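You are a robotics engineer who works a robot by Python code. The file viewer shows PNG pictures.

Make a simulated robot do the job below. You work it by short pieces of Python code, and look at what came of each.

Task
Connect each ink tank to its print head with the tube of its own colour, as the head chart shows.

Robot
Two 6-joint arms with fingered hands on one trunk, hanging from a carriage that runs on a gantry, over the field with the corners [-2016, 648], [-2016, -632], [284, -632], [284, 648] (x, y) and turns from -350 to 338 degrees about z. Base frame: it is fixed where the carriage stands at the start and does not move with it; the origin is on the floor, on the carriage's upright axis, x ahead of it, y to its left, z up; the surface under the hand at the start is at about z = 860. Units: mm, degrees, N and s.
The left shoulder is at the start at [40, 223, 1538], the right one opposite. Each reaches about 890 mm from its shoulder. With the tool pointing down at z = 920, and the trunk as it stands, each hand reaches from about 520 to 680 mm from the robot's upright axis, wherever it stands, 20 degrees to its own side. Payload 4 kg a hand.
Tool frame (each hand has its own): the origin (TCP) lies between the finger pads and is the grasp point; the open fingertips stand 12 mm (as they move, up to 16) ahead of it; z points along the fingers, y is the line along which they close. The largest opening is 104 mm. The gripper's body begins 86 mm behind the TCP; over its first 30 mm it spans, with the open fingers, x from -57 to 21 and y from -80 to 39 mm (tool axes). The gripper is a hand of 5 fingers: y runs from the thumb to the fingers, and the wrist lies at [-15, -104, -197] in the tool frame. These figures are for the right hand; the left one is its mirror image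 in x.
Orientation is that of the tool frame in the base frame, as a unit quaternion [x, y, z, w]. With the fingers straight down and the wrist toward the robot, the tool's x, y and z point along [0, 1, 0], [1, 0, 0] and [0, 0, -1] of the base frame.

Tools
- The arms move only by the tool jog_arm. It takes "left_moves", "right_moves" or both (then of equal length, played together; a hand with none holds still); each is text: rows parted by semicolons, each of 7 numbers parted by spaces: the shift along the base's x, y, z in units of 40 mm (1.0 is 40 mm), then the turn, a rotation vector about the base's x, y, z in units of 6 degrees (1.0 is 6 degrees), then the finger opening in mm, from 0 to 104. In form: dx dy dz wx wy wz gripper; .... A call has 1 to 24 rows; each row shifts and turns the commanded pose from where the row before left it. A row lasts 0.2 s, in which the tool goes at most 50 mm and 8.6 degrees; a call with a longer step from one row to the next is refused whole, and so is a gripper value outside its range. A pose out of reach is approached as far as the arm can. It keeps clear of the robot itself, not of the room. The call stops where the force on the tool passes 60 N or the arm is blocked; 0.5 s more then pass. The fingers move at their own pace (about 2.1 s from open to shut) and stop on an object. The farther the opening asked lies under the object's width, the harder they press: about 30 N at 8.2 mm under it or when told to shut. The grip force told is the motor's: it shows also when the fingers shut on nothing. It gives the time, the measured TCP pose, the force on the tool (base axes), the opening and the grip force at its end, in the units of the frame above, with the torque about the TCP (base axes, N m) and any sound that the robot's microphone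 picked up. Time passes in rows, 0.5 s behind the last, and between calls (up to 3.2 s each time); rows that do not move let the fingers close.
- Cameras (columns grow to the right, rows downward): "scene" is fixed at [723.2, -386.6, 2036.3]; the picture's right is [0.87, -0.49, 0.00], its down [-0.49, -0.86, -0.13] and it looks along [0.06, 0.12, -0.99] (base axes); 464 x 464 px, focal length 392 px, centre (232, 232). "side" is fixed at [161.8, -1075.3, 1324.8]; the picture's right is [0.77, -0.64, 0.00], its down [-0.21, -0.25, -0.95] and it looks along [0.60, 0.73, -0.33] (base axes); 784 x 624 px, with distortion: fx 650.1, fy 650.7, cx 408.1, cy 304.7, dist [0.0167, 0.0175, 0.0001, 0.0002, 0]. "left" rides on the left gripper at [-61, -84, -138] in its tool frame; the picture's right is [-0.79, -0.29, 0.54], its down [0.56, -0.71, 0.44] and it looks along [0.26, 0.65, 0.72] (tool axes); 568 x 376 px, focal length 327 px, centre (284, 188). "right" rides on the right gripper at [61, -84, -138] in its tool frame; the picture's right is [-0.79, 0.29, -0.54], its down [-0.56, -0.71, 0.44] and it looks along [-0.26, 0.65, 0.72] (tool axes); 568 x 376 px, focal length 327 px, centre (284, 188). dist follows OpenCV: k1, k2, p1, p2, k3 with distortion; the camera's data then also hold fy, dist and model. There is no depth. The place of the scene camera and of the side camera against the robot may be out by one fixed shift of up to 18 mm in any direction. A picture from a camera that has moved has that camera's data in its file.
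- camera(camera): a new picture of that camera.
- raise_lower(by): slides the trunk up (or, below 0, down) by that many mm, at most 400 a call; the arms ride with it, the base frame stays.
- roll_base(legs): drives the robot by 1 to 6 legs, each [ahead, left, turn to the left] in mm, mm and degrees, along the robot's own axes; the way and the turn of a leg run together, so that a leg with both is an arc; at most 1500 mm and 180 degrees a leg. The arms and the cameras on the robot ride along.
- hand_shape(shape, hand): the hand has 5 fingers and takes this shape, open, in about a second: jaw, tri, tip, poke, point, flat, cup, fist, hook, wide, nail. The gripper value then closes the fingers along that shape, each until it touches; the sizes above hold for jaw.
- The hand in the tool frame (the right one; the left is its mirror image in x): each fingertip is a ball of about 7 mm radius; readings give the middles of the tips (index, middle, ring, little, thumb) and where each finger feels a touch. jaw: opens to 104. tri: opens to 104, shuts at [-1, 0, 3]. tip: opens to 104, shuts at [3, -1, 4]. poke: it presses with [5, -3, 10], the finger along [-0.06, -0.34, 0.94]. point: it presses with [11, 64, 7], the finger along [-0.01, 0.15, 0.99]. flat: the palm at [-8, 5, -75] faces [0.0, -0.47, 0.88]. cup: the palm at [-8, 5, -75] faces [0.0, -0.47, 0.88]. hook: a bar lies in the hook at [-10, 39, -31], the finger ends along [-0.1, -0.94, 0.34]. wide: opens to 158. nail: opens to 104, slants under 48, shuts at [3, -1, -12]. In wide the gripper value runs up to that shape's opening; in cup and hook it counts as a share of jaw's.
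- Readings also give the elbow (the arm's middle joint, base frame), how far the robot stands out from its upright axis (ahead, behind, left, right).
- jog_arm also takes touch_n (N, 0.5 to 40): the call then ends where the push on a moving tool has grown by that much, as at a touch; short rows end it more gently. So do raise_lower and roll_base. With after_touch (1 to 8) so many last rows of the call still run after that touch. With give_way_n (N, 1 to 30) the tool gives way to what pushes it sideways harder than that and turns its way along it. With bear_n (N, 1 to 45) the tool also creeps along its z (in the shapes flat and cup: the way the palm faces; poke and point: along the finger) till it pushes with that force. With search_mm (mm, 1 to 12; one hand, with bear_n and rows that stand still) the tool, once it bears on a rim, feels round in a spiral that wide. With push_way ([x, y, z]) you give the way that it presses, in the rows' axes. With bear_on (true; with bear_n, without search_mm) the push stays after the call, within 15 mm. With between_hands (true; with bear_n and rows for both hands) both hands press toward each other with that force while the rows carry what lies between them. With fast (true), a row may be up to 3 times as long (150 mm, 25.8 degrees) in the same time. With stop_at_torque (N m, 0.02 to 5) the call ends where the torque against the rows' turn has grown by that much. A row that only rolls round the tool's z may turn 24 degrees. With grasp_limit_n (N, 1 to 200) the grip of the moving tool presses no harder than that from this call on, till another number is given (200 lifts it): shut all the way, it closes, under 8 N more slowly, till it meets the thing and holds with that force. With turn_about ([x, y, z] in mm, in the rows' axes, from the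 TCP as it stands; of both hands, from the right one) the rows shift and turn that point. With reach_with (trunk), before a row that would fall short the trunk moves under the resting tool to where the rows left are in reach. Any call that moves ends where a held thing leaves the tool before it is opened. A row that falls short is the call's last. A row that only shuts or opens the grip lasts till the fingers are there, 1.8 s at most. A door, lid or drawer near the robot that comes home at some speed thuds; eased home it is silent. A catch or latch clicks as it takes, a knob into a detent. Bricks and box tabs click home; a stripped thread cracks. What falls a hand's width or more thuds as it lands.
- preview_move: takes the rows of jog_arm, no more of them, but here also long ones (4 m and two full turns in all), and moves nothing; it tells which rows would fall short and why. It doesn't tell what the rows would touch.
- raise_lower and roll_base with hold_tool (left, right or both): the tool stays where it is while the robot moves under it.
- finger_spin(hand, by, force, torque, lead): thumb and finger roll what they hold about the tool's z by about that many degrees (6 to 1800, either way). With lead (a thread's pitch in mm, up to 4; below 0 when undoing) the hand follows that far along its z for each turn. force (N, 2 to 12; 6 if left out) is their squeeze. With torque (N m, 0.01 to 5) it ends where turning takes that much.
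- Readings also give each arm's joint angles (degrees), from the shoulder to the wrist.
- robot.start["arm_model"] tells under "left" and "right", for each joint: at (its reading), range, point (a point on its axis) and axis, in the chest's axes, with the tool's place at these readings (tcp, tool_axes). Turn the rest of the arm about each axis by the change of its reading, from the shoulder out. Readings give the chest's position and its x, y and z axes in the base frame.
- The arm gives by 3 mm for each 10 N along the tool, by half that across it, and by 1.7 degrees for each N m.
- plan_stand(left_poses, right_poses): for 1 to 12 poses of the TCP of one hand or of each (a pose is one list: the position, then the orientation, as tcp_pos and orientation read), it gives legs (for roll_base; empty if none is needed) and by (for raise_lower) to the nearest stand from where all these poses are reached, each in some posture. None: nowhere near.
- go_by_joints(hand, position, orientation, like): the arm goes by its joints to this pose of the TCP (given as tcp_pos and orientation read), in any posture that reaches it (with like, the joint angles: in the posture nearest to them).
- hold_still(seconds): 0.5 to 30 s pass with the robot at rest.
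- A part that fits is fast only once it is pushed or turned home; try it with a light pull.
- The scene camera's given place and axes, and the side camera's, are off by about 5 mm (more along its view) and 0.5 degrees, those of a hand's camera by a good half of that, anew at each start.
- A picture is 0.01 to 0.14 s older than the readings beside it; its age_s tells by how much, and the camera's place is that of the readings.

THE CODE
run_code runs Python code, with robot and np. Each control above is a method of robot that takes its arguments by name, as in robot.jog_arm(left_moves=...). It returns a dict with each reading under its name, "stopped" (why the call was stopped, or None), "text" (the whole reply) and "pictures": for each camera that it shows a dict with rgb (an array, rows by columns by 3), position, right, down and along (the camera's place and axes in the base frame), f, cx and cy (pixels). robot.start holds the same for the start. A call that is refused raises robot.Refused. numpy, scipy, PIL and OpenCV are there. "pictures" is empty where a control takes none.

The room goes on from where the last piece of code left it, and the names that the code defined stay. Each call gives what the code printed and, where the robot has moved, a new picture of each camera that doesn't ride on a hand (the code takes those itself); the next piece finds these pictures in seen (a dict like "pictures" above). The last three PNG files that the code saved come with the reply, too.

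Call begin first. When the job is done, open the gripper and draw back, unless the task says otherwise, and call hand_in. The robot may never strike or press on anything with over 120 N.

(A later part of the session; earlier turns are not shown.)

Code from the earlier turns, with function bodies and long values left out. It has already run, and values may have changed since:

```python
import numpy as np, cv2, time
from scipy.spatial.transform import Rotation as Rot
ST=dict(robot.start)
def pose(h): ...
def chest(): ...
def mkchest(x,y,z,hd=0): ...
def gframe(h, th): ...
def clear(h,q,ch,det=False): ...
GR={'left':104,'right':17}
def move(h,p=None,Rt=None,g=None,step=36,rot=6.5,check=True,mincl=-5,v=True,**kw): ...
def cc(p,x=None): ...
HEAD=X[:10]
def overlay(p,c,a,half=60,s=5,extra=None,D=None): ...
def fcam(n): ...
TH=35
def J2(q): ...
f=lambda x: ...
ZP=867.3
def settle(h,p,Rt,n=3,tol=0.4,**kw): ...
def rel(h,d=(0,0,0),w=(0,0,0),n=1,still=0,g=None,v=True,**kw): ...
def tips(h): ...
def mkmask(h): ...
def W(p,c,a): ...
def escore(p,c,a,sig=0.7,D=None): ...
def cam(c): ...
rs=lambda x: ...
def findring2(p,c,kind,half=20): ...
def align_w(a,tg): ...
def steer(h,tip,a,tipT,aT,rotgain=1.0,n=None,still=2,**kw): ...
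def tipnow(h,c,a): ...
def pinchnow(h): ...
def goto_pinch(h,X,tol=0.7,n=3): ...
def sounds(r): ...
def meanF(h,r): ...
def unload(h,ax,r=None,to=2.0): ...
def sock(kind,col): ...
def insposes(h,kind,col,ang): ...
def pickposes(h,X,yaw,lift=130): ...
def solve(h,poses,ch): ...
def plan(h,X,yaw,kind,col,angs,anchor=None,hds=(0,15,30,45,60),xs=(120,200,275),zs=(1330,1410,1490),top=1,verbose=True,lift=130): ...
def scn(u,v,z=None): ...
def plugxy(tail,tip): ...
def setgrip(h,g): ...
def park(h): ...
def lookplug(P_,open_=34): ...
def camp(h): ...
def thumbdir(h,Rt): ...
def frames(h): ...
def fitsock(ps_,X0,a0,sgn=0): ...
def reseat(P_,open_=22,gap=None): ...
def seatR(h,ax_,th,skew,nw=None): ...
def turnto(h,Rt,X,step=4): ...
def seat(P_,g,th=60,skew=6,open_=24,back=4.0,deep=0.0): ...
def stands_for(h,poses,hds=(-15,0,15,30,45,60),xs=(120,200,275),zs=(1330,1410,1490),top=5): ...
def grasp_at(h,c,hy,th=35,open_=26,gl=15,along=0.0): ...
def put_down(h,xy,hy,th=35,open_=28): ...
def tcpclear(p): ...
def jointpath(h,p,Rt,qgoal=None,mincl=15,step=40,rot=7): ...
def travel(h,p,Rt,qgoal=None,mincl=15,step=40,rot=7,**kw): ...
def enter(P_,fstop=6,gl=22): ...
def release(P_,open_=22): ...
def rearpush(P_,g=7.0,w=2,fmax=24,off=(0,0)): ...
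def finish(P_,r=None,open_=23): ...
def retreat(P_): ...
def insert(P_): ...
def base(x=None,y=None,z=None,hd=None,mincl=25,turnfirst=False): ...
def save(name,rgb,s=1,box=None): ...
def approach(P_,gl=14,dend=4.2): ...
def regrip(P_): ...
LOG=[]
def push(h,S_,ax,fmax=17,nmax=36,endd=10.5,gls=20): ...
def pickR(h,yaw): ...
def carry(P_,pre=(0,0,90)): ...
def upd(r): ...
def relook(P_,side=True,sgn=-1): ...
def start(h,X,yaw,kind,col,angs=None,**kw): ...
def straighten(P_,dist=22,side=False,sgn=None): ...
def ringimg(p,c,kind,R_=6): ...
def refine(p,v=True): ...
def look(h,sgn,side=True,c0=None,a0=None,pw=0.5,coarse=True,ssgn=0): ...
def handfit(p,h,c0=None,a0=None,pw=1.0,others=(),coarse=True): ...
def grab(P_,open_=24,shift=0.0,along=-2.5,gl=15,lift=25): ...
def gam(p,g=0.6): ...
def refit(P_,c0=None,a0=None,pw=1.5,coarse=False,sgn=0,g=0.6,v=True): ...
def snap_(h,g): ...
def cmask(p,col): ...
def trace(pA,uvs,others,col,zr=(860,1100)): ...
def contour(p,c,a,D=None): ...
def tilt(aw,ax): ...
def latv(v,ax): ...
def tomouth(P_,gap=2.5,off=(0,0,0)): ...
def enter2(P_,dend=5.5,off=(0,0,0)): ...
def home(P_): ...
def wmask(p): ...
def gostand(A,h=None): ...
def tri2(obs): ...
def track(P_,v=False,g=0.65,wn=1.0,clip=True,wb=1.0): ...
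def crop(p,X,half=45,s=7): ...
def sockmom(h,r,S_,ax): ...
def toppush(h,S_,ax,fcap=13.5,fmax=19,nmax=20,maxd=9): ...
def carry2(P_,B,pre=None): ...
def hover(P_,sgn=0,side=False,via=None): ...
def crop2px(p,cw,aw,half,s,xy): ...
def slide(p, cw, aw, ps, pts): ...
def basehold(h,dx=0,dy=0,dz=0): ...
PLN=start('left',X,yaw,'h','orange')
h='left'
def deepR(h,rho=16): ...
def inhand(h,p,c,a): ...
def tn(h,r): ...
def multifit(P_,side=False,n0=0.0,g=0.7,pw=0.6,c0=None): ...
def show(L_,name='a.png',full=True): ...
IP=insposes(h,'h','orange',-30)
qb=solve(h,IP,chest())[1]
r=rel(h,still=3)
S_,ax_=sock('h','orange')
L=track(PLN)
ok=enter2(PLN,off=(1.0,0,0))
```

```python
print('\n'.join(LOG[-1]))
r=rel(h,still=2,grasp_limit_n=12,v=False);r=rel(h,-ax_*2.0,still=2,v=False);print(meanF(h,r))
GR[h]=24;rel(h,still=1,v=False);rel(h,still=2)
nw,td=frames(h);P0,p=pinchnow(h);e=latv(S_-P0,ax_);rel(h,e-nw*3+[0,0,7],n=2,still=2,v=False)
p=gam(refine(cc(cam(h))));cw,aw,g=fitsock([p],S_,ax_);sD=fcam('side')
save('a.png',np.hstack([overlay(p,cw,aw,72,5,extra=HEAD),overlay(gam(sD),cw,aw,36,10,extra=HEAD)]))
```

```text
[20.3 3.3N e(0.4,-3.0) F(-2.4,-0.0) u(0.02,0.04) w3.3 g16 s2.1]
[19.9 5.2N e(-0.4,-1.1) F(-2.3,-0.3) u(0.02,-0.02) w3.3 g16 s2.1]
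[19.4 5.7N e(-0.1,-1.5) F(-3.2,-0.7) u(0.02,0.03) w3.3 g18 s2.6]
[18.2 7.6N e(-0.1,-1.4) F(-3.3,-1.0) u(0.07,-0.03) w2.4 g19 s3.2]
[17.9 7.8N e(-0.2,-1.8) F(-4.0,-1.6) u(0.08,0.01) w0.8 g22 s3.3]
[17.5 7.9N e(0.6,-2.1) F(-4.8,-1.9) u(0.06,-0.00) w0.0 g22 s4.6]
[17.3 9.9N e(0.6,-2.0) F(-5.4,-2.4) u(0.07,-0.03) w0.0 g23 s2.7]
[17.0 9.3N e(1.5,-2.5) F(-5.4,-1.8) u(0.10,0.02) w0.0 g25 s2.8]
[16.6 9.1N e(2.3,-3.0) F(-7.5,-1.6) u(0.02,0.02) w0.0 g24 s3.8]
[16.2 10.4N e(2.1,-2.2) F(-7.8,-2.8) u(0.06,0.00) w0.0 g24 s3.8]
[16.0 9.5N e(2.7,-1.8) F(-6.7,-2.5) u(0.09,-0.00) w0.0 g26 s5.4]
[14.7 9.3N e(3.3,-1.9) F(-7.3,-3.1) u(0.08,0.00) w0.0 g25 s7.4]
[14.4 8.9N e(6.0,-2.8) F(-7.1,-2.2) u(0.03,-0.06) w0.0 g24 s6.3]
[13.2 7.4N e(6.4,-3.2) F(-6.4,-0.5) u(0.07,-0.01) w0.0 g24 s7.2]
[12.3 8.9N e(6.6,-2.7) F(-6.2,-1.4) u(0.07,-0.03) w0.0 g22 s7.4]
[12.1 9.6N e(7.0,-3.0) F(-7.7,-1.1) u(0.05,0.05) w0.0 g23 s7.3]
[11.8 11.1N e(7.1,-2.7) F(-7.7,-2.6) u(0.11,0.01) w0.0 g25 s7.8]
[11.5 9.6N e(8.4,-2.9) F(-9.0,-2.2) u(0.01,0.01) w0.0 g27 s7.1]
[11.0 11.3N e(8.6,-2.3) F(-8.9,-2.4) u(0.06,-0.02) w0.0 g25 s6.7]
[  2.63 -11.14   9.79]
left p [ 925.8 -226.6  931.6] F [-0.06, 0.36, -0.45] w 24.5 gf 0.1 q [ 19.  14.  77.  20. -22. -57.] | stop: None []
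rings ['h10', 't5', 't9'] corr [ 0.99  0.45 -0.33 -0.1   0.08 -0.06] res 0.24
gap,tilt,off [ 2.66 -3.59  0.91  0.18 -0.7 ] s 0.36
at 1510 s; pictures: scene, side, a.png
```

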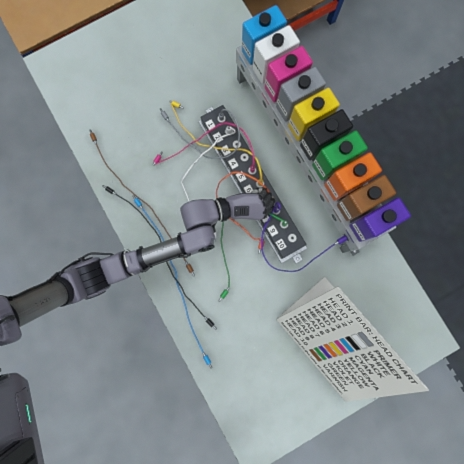

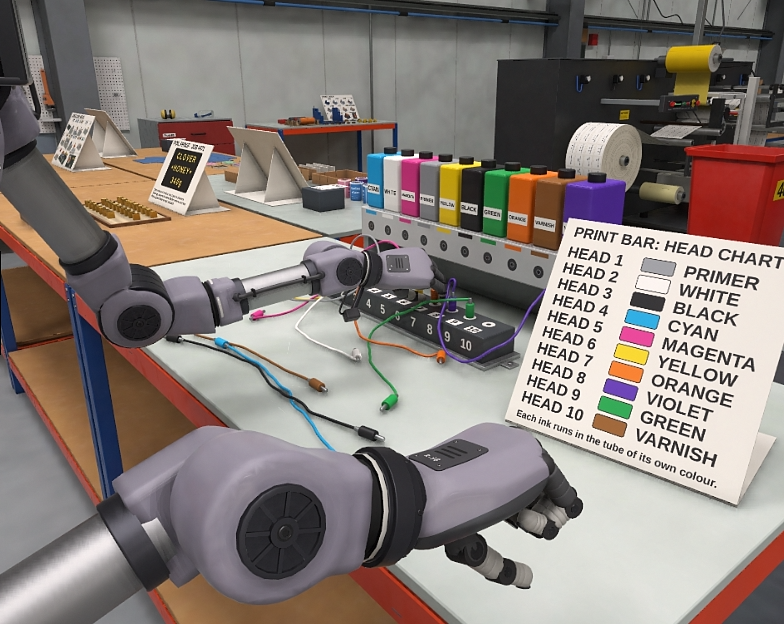

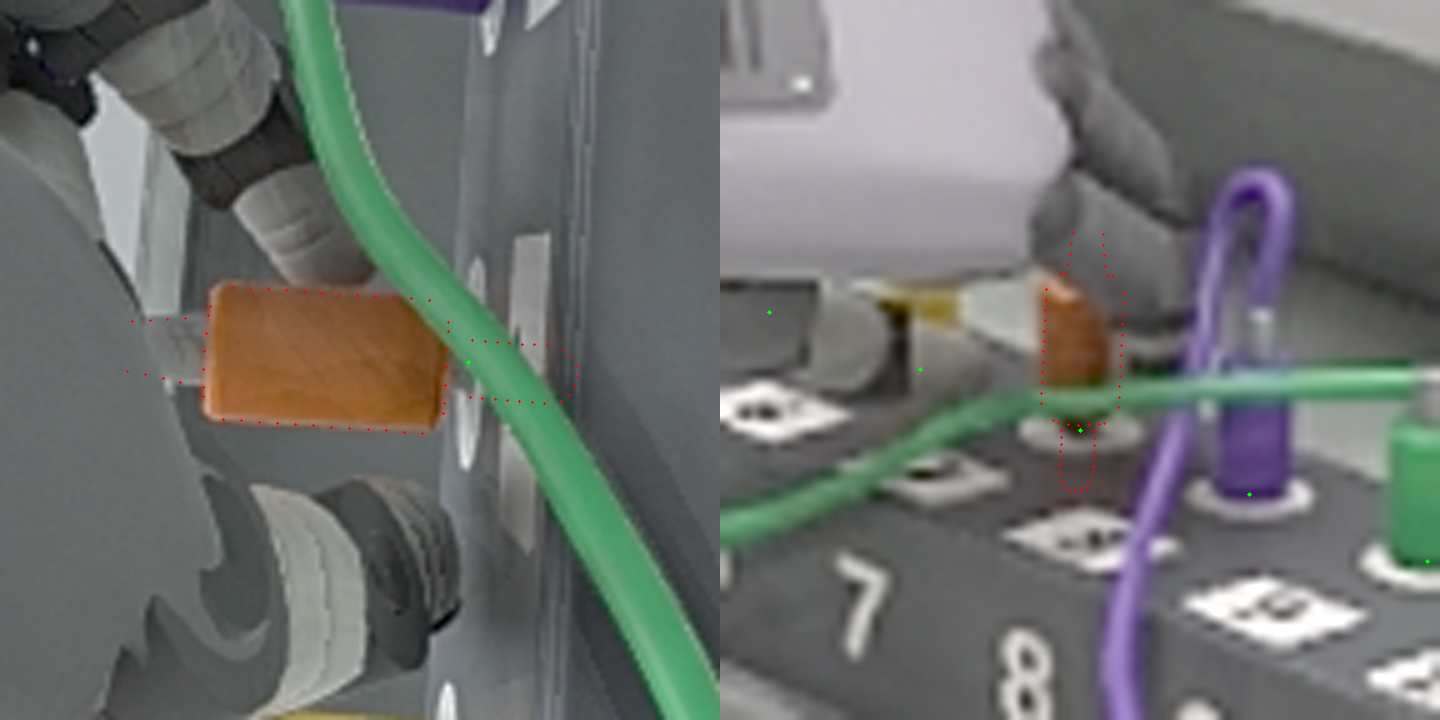

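```python
def repinch(P_,cw,aw,n=3.5,up=3.5):
    h=P_['h'];S_,ax_=sock(P_['kind'],P_['col'])
    Rt=insposes(h,P_['kind'],P_['col'],P_['ang'])[0][1];td=thumbdir(h,Rt);nw=Rt@gframe(h,TH)[1];Xg=cw-aw*up+td*0.3-nw*n
    if np.degrees(Rot.from_matrix(Rt@pose(h)[1].T).magnitude())>3: turnto(h,Rt,Xg)
    p=goto_pinch(h,Xg);GR[h]=0;r=rel(h,grasp_limit_n=16,v=False);print('regrip w',r[h+'_grip_width'],r.get(h+'_touch'))
    tc=r.get(h+'_touch')
    if not(tc and tc[0] and tc[4]): raise Exception('nothing in pinch')
    p=gam(refine(cc(cam(h)),False));P_['L']=dict(p=p,cw=cw,aw=aw)
repinch(PLN,S_-ax_*16,ax_)
home(PLN)
```

```text
{'ok': True, 'm': 34, 'cl': 19, 'sm': 49, 'j2': 11, 'q': array([ 21.,  11.,  77.,  12., -26., -58.])}
pinch err [ 0.57 -0.72 -0.46]
regrip w 8.6 [[-5.7, 3.9, 3.6], None, None, None, [-0.6, -9.6, 4.0]]
12 steps [14.3 9.1N e(1.4,-5.3) F(-7.9,-4.4) u(0.07,-0.01) w1.3 g24 s5.0] [14.2 9.3N e(1.6,-5.4) F(-7.9,-4.3) u(0.03,0.03) w1.4 g24 s5.0] [12.8 9.9N e(1.1,-5.0) F(-8.2,-4.5) u(0.03,-0.03) w1.4 g24 s4.3 ['heard: snap']]
pressed [-1.89 -9.62 12.46] []
unloaded [-1.26 -7.58  4.6 ]
gap,tilt,off [ 0.39 -0.19  0.27  0.26  0.41] s 0.41
left p [ 811.6 -260.5  986.5] F [-0.4, 0.2, 0.2] w 23.8 gf 0.1 q [  3.   7. 109.   1. -40. -50.] | stop: None []
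DONE h orange
at 1541 s; pictures: scene, side, c.png
```

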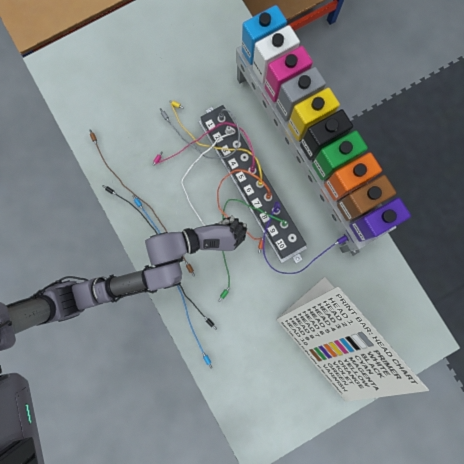

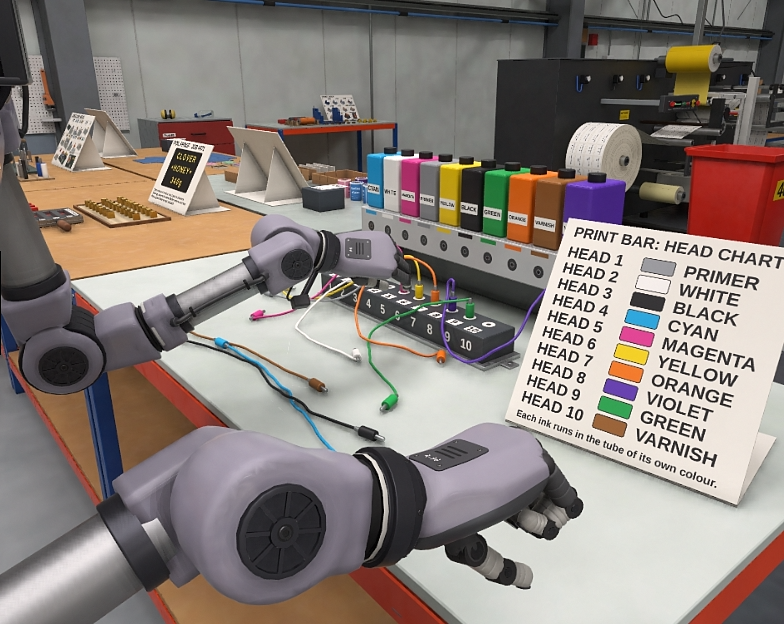

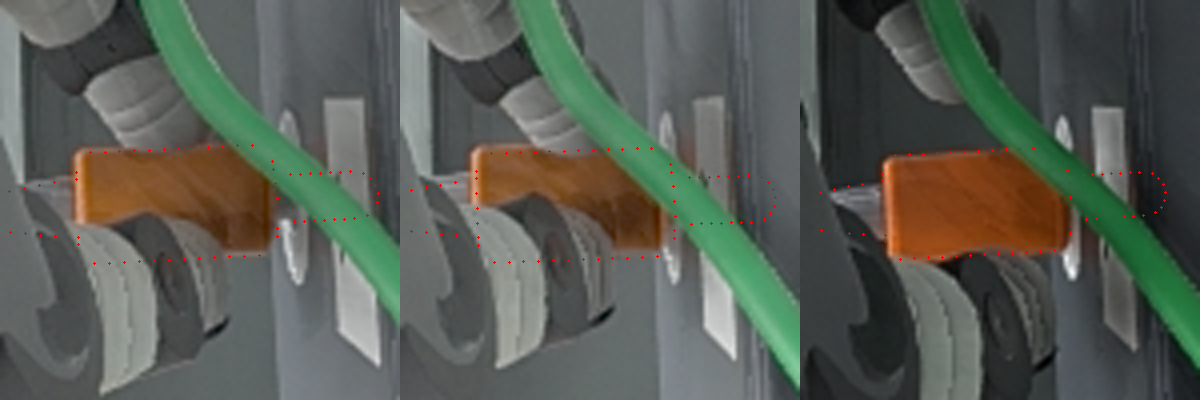

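```python
rel(h,(-90,0,70),n=5,v=False)
sS=fcam('scene');save('b.png',sS['rgb'],5,(80,90,400,380))
X,yaw=plugxy((80+547/5,90+890/5),(80+570/5,90+927/5));print(X,yaw)
PLN=start('left',X,yaw,'h','brown')
```

```text
[ 630.61 -294.11  867.3 ] -87.17687190273037
59.2 left A [ 120. -225. 1410.  -45.] yB -225 ang -30 [-20.   3. 104. -18. -45.  85.] [ 29.  12.  36. -91. -21.  54.] {'ok': True, 'm': 18, 'cl': 122, 'sm': 52, 'j2': 0, 'q': array([ 13.,   3.,  80., -52., -38.,   3.])} {'table': (58, 18), 'bar': (17, 19), 'rack': (106, 17), 'tanks': (122, 16), 'cam': (812, 11), 'bench2': (726, 3), 'chart': (94, 15)}
stand [ 155.8 -454.1 1408.3  -14.5]
stand [ 122.2 -221.1 1408.4  -14.1]
stand [ 121.5 -221.1 1408.4  -45. ]
left p [ 629.5 -255.7  994.1] F [-0.2, 0.8, 0.2] w 34.4 gf 0.0 q [-25.  13. 130. -10. -66.  85.] | stop: None []
plug [ 631.08 -297.53  867.3 ] -89.2 0.61
at 1554 s; pictures: scene, side, b.png, a.png
```

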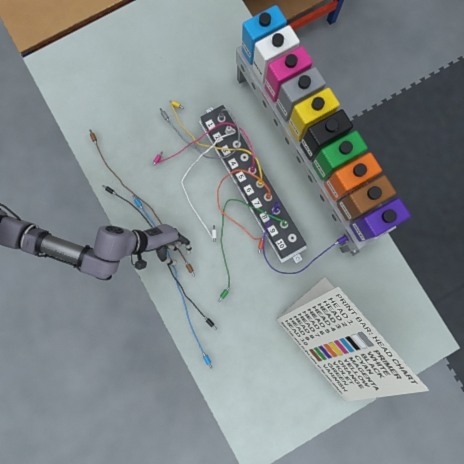

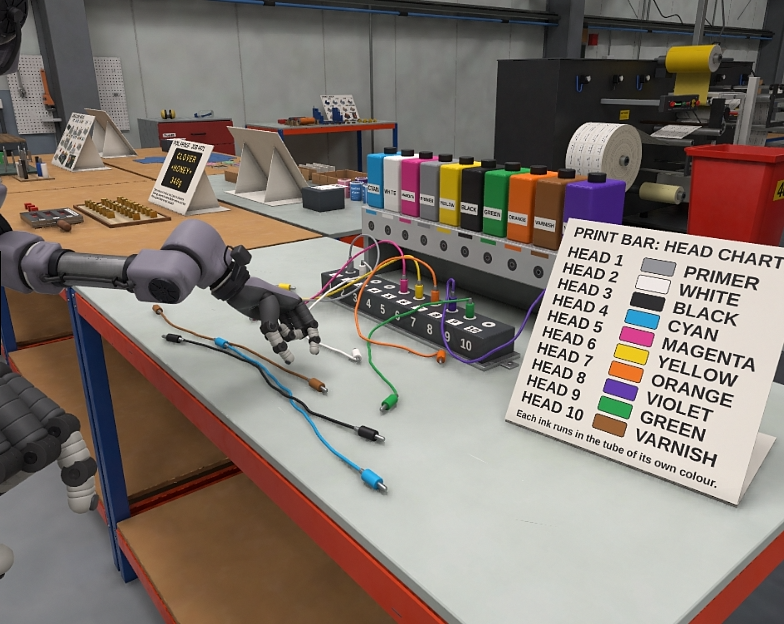

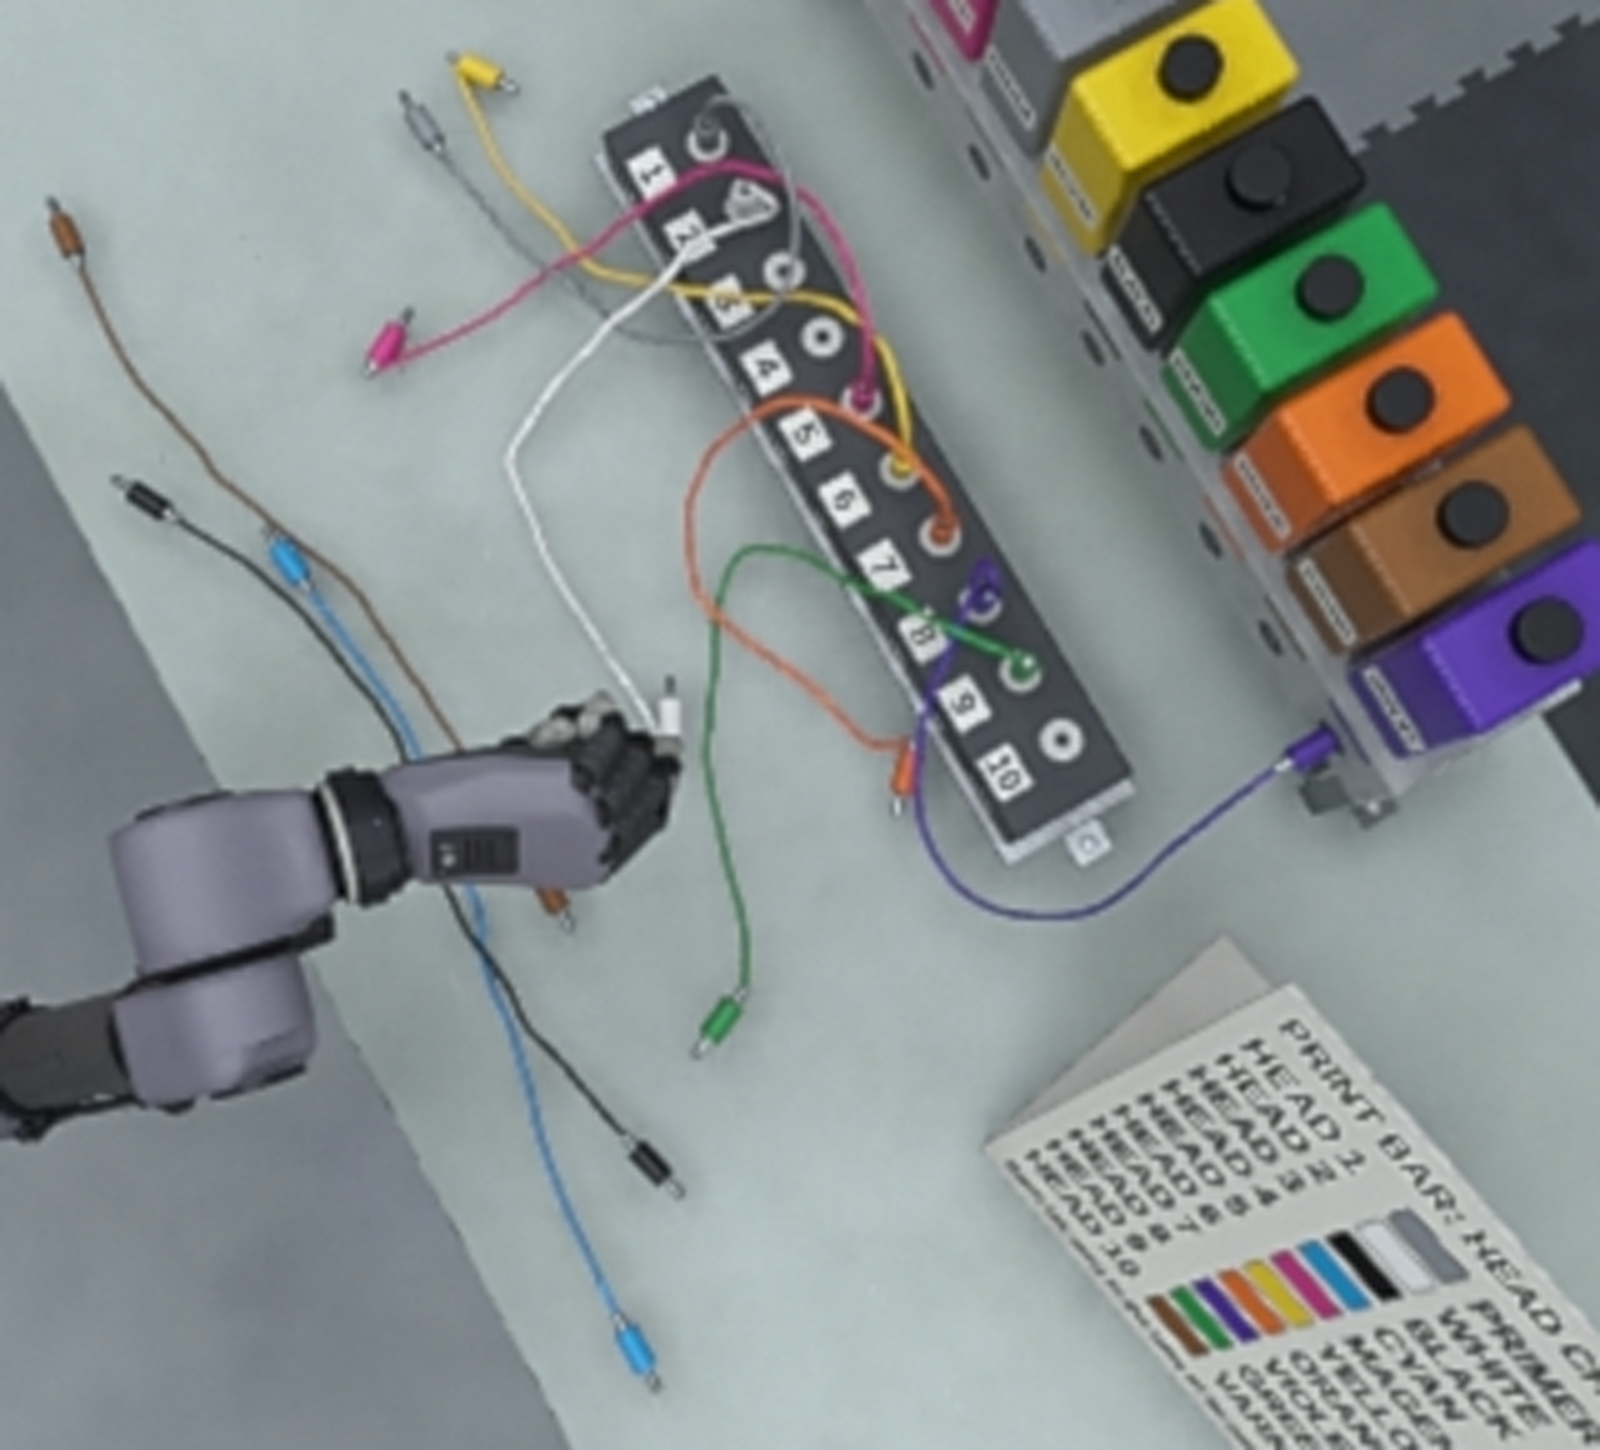

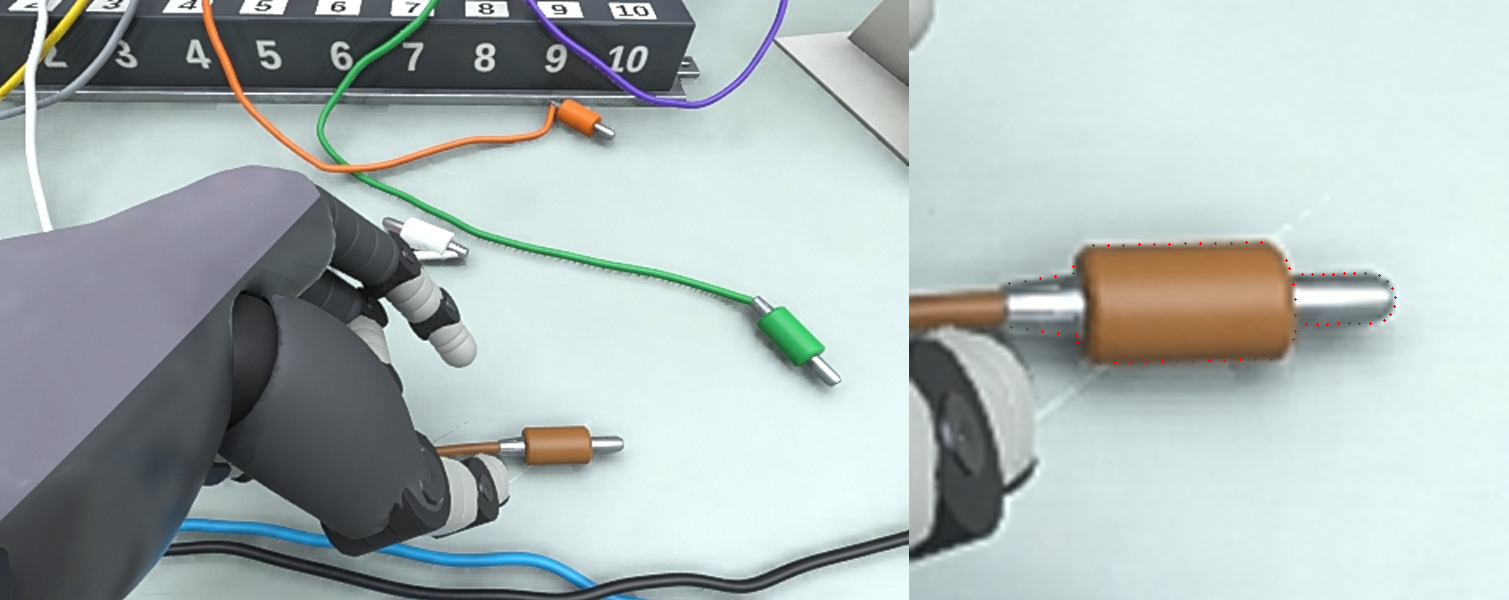

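```python
def manual(h,X,yaw,kind,col,ang,A,B=None):
    A=np.array(A,float);B=A if B is None else np.array(B,float)
    ra=solve(h,pickposes(h,X,yaw),mkchest(*A));rb=solve(h,insposes(h,kind,col,ang),mkchest(*B))
    if not ra or not rb: print('no',ra is not None,rb is not None);return None
    print('pick',round(ra[0],1),ra[1][1].round(),'ins',round(rb[0],1),rb[1][2].round(),clear(h,rb[1][2],mkchest(*B),True))
    return dict(h=h,A=A,B=B,ang=ang,kind=kind,col=col,qa=ra[1],qb=rb[1],X=np.r_[X[:2],ZP],yaw=yaw,lift=130)
X,yaw=PLN['X'],PLN['yaw']
for A in [(120,-520,1330,-15),(120,-590,1330,-15),(150,-590,1330,-15)]: P2=manual(h,X,yaw,'h','brown',-30,A)
PLN=manual(h,X,yaw,'h','brown',-30,(125,-590,1330,-15))
rel(h,(0,0,110),n=4,v=False);gostand(PLN['A'],h);lookplug(PLN)
ok=grab(PLN);print(ok)
```

```text
pick 33.7 [-18.  33. 114.  29. -50.  56.] ins 53.1 [ 30.   4.  62.   1. -20. -54.] {'table': (58, 18), 'bar': (17, 19), 'rack': (106, 17), 'tanks': (122, 16), 'cam': (645, 1), 'bench2': (852, 11), 'chart': (94, 15)}
no False True
no False True
no False True
Traceback (most recent call last):
  File "code164", line 10, in <module>
    rel(h,(0,0,110),n=4,v=False);gostand(PLN['A'],h);lookplug(PLN)
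                                         ~~~^^^^^
TypeError: 'NoneType' object is not subscriptable
at 1555 s; pictures: scene, side
```

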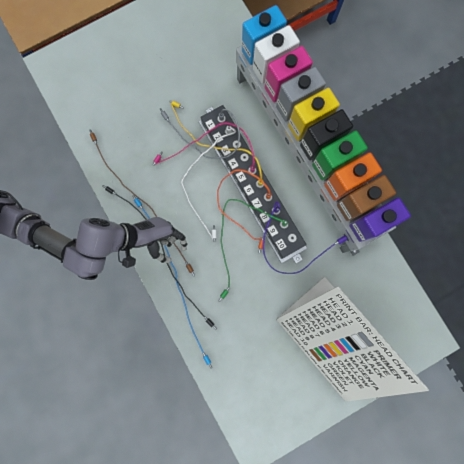

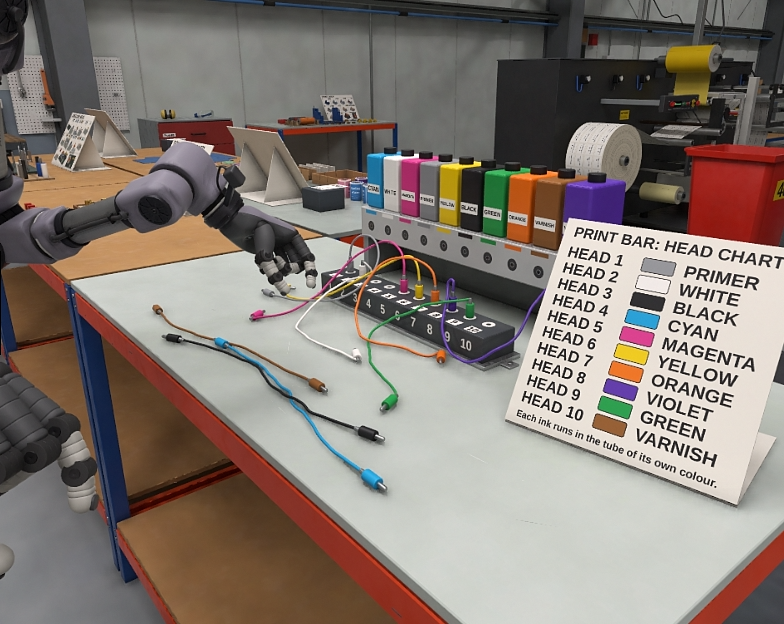

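```python
PLN=manual(h,X,yaw,'h','brown',-30,(50,-380,1330,-15),(150,-590,1330,-15))
gostand(PLN['A'],h);lookplug(PLN)
ok=grab(PLN);print(ok)
```

```text
pick 62.6 [  4.   3. 102.  11. -64.  42.] ins 59.5 [ 22.  12.  74.  13. -24. -58.] {'table': (58, 18), 'bar': (17, 19), 'rack': (106, 17), 'tanks': (122, 16), 'cam': (581, 0), 'bench2': (852, 11), 'chart': (94, 15)}
stand [ 121.5 -221.1 1332.3  -45. ]
stand [  47.8 -379.4 1332.8  -45.1]
stand [  49.5 -377.2 1332.8  -15.5]
left p [ 629.3 -257.   996.9] F [1.1, -0.2, -0.2] w 34.4 gf 0.1 q [  8.  14. 119.  18. -84.  51.] | stop: None []
plug [ 630.91 -295.62  867.3 ] -89.0 0.63
touch at [1.75 1.31 1.47] [-0.18 -0.02  3.12] [[-2.7, 18.9, 12.4], None, None, None, None]
left p [ 630.2 -288.4  869.4] F [-1.95, -0.75, 5.81] w 7.9 gf 15.3 q [  4.   4. 102.  12. -63.  43.] | stop: None ['left_touch: [[-3.7, 4.0, 4.7], -, -, -, [1.5, -12.1, 6.8]]']
left p [ 631.7 -288.2  894.1] F [-0.23, 0.1, 0.21] w 8.7 gf 6.6 q [  4.   4. 105.  11. -67.  44.] | stop: None ['left_touch: [[-3.9, 4.9, 5.3], -, -, -, [-1.5, -8.5, 4.3]]']
[-6.7, 9.2, 4.2] [-1.1, -13.9, 3.7] []
handfit c(a,b,n)=[ 2.71 -0.38  3.42] ang(b,n)=[2.03 0.27] tip=[30.4   0.6   3.55] s=0.363
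True
at 1575 s; pictures: scene, side, a.png, c.png
```

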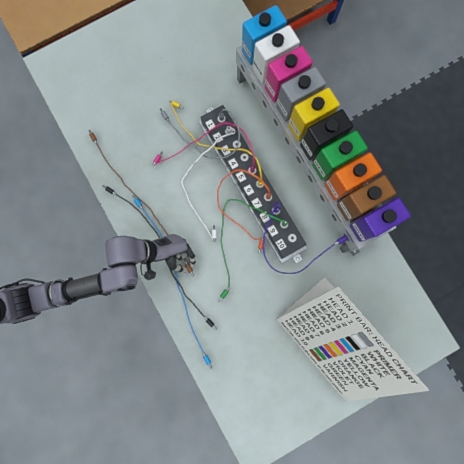

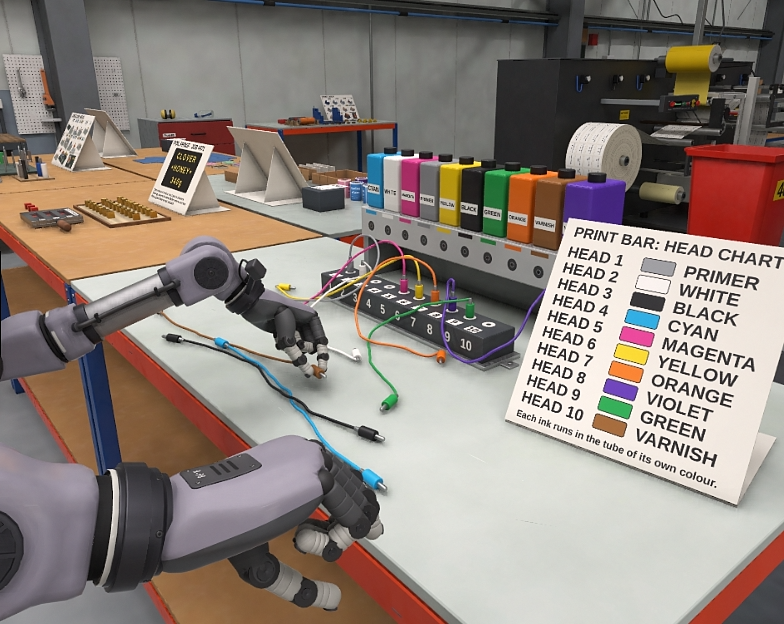

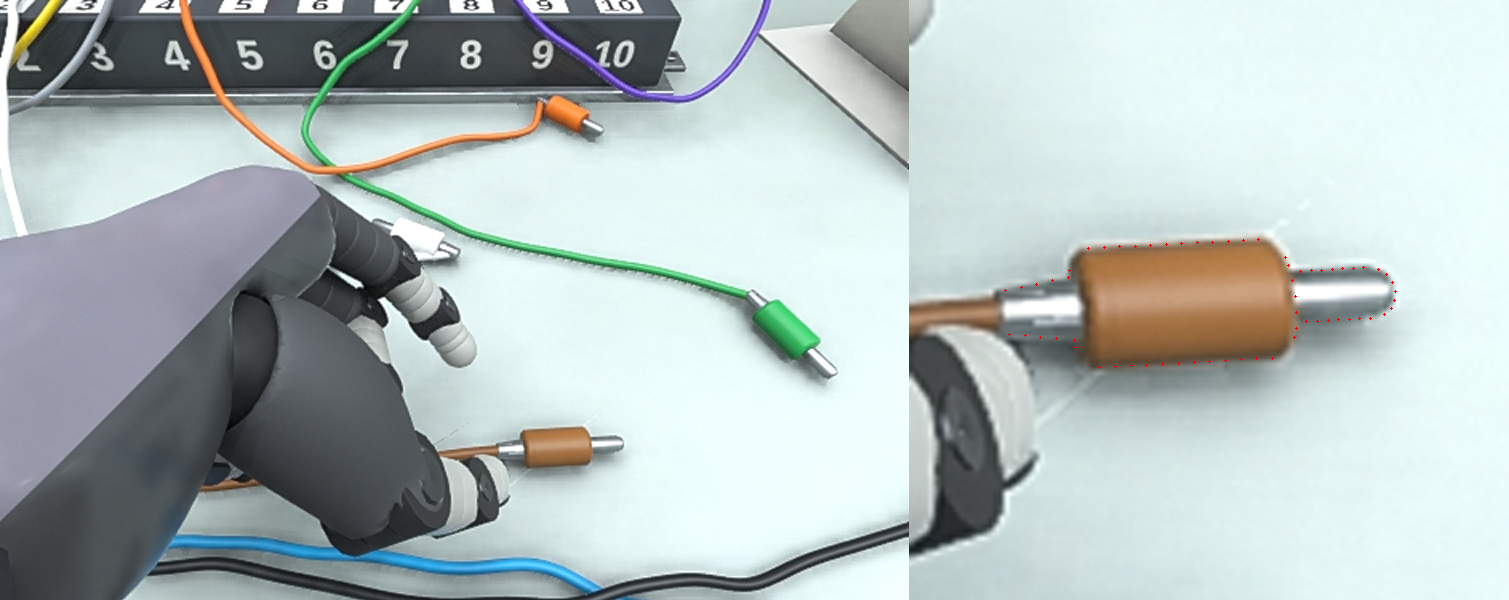

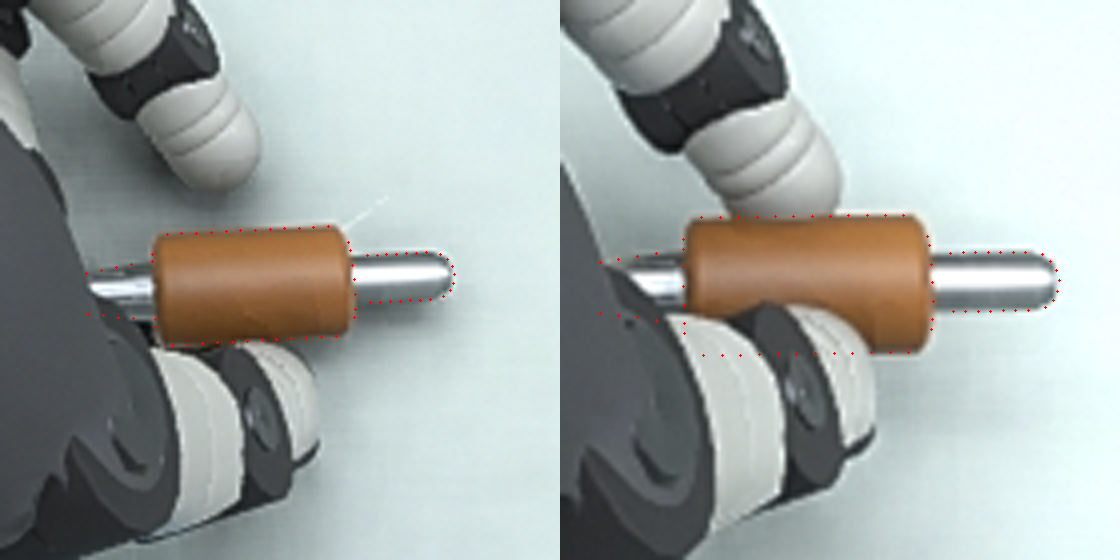

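```python
def toready(P_,via=(-25,0,25),side=True):
    h=P_['h'];IP=insposes(h,P_['kind'],P_['col'],P_['ang']);S_,ax_=sock(P_['kind'],P_['col']);qb=solve(h,IP,chest())[1]
    travel(h,*IP[0],qb[0],step=20,rot=4.5)
    move(h,IP[1][0]+via,IP[1][1],step=10,mincl=-10,v=False);r=rel(h,still=3)
    tc=r.get(h+'_touch')
    if not(tc and tc[0] and tc[4]): raise Exception('lost plug?')
    L=multifit(P_,side=side,n0=3.5);show(L);print(tn(h,r),'tip-S',L['tip']-S_,L['aw']);return L
rel(h,(0,-10,60),n=5,v=False)
base(x=150,y=-590)
L=toready(PLN)
```

```text
stand [ 155.8 -591.6 1332.2  -15.5]
left p [ 842.3 -369.6 1024.7] F [0.3, -0.5, -0.7] w 6.6 gf 6.5 q [  7.  17. 107.   6. -42. -44.] | stop: None ['left_touch: [[-3.2, 4.1, 5.1], -, -, -, [-0.7, -8.7, 4.9]]']
left p [ 906.3 -368.6 1001.2] F [0.01, 0.05, -0.17] w 6.1 gf 7.1 q [ 17.  16.  91.  10. -36. -51.] | stop: None ['left_touch: [[-4.4, 5.3, 6.6], -, -, -, [-0.9, -9.7, 5.3]]']
alts(n,tilt,s) [(np.float64(4.9), np.float64(-0.9), np.float64(0.685)), (np.float64(4.9), np.float64(-0.8), np.float64(0.685)), (np.float64(5.0), np.float64(-0.9), np.float64(0.685)), (np.float64(5.0), np.float64(-1.6), np.float64(0.683))]
inhand [ 3.32 -0.86  4.91] [-0.04 -0.86]
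[2.9, 2.6] tip-S [-22.2    3.64  51.17] [-0.01 -0.01 -1.  ]
at 1587 s; pictures: scene, side, a.png
```

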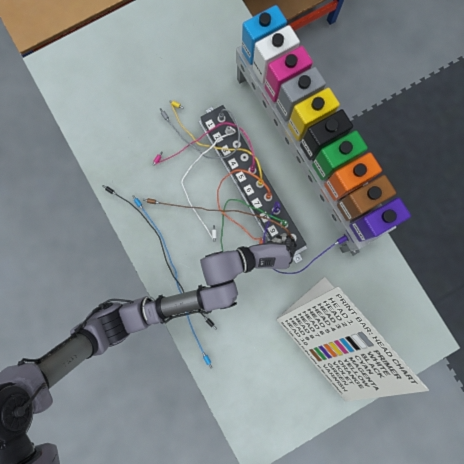

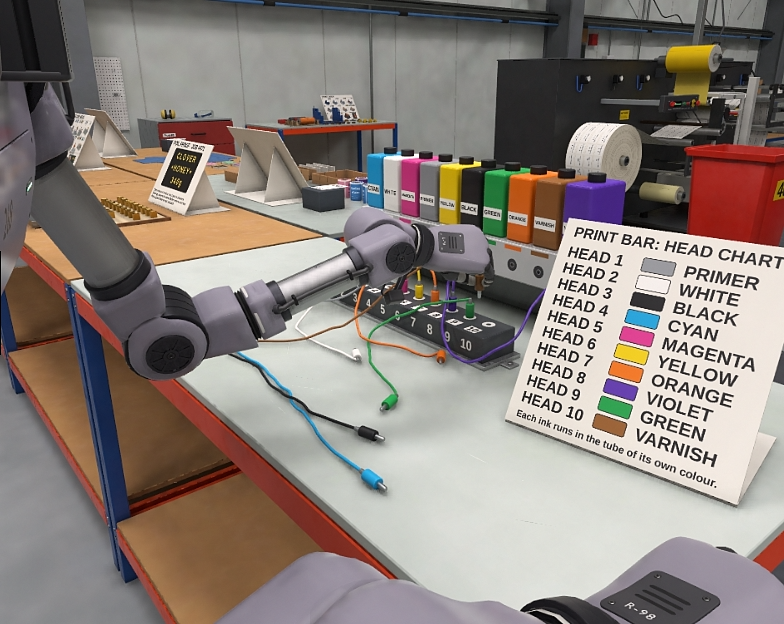

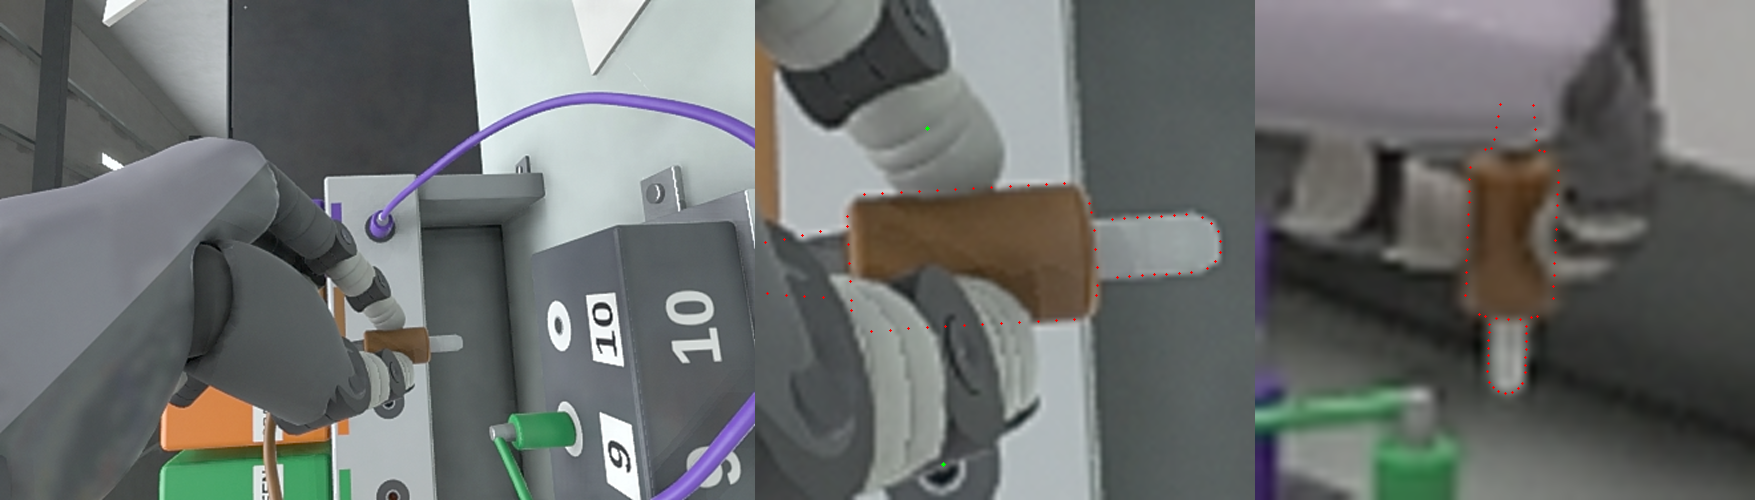

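```python
def held(h):
    tc=ST.get(h+'_touch');return bool(tc and tc[0] and tc[4])
def doinsert(P_,off=(0,0,0)):
    h=P_['h'];S_,ax_=sock(P_['kind'],P_['col']);L=P_['L']
    w=align_w(L['aw'],ax_);gain=min(0.7,6/max(np.linalg.norm(w),1e-3))
    steer(h,L['tip'],L['aw'],S_-ax_*11,ax_,rotgain=gain,v=False)
    L=tomouth(P_,off=off);print('inhand',*inhand(h,L['p'],L['c'],L['a']),tn(h,ST),ST[h+'_grip_width']);show(L)
    if not held(h) or L['s']<0.17 or tilt(L['aw'],ax_)>9 or np.linalg.norm(latv(L['ball']-S_-np.array(off),ax_))>1.6: print('PAUSE');return False
    if not enter2(P_,off=off): return False
    return home(P_)
doinsert(PLN)
```

```text
mouth: ball off [ 0.17 -0.49  0.  ] gap 3.7 axis [-0.02  0.   -1.  ] tilt 1.2 s 0.31
inhand [ 3.29 -0.86  4.93] [ 0.52 -1.34] [2.1, 2.0] 6.1
[-3.3 0.0 l[-0.4 -0.1] t2] [-1.9 0.1 l[ 0.1 -0.2] t3] [-1.1 0.1 l[-0.  -0.2] t0] [0.7 0.0 l[-0.1 -0. ] t1] [1.0 0.2 l[ 0. -0.] t1] [3.2 0.6 l[ 0.3 -0.2] t1] [2.9 1.3 l[0.1 0.2] t2] [4.1 1.6 l[-0.1  0.4] t3] [3.9 2.3 l[-0.1 -0.3] t2] [4.8 4.0 l[ 0.4 -1.5] t2] [4.5 4.3 l[-0.4 -0.6] t1] [4.6 4.3 l[-0.5 -0.8] t1] [7.0 2.7 l[ 0.2 -0.9] t0] entered ball [-0.74 -0.09 -3.88] axis [ 0.01  0.01 -1.  ] [ 0.18 -0.87  2.73]
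13 steps [18.5 12.6N e(1.4,-3.9) F(1.0,-3.4) u(0.01,-0.03) w5.8 g28 s0.9] [18.5 12.5N e(1.4,-3.9) F(0.7,-3.0) u(0.05,0.02) w6.1 g30 s0.9] [15.8 9.3N e(1.7,-4.2) F(-0.1,-2.1) u(-0.01,-0.01) w6.1 g29 s-0.2 ['heard: snap']]
pressed [-4.42 -0.77 13.83] []
unloaded [2.21 0.04 3.21]
gap,tilt,off [-0.35 -1.67 -0.14  0.13 -0.49] s 0.38
left p [ 814.7 -402.   989.2] F [0.6, 0.6, 0.1] w 24.2 gf 0.2 q [  3.   9. 108.  -0. -39. -48.] | stop: None []
DONE h brown
at 1628 s; pictures: scene, side, a.png, b.png, c.png
```

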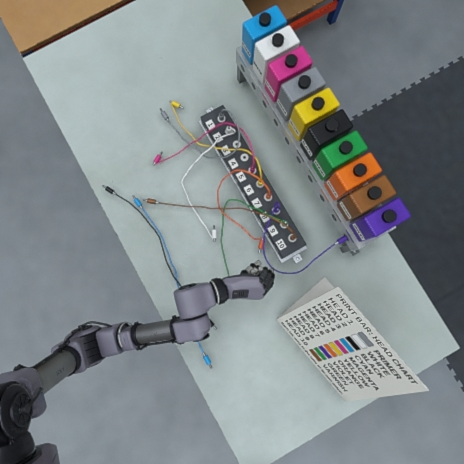

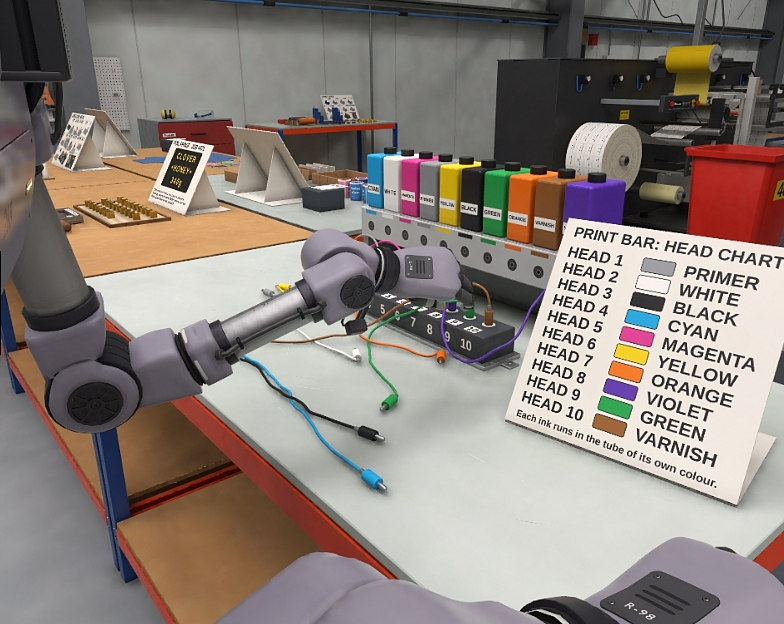

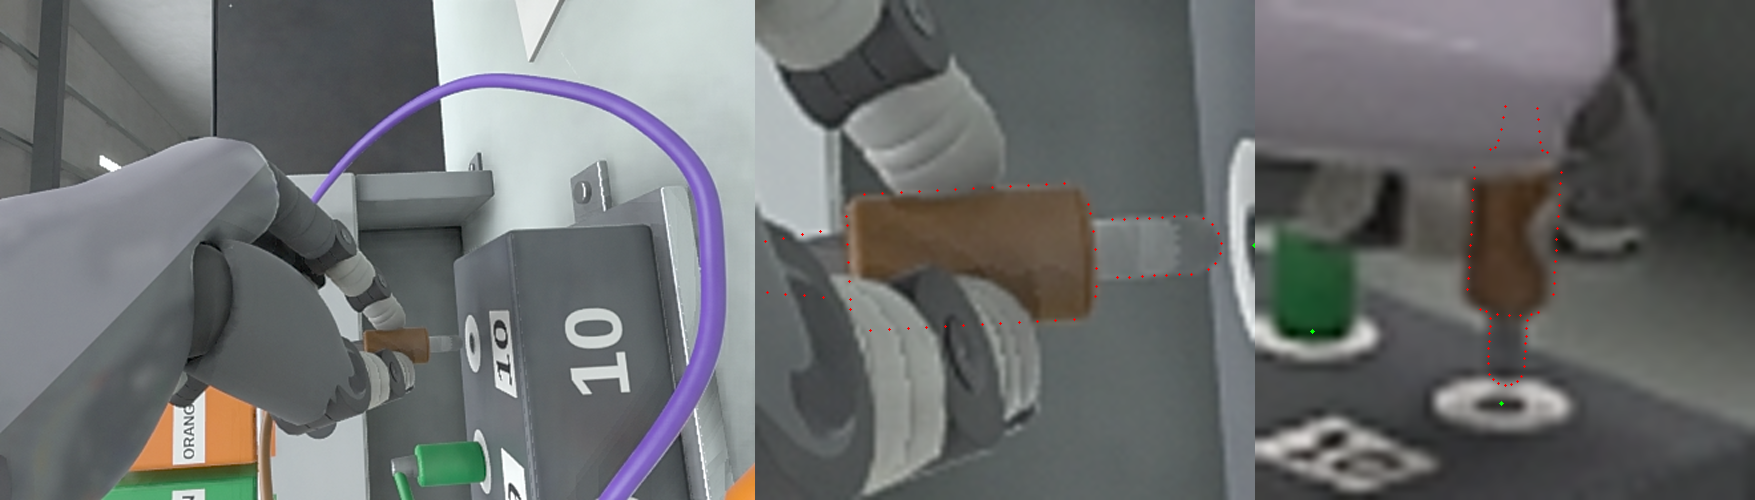

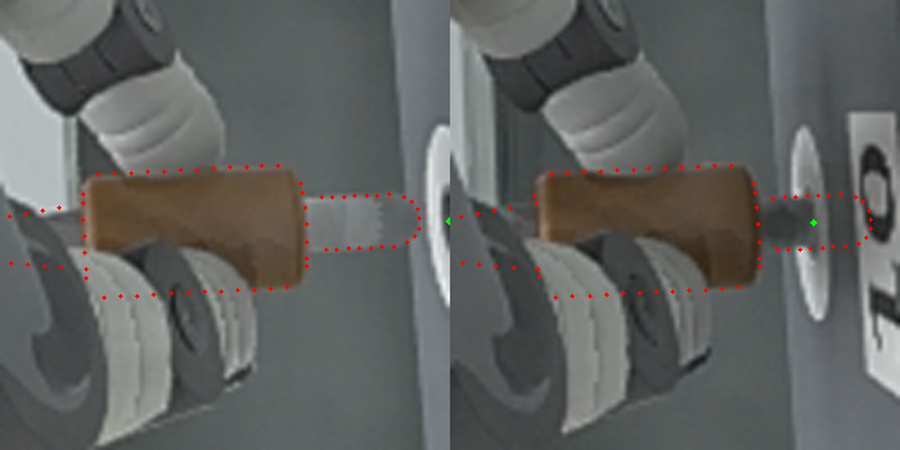

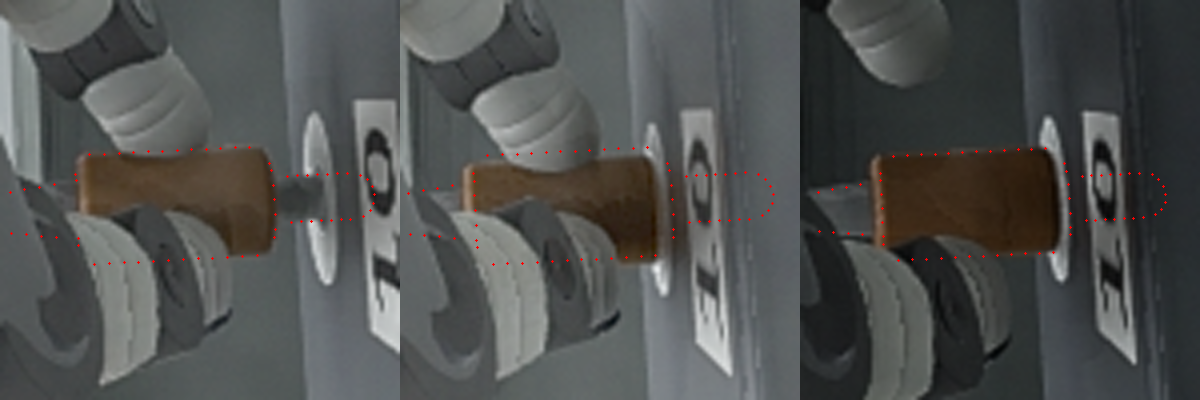

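```python
rel(h,(-130,-60,80),n=6,v=False)
sS=fcam('scene');save('b.png',sS['rgb'],6,(90,130,330,340))
```

```text
at 1630 s; pictures: scene, side, b.png
```

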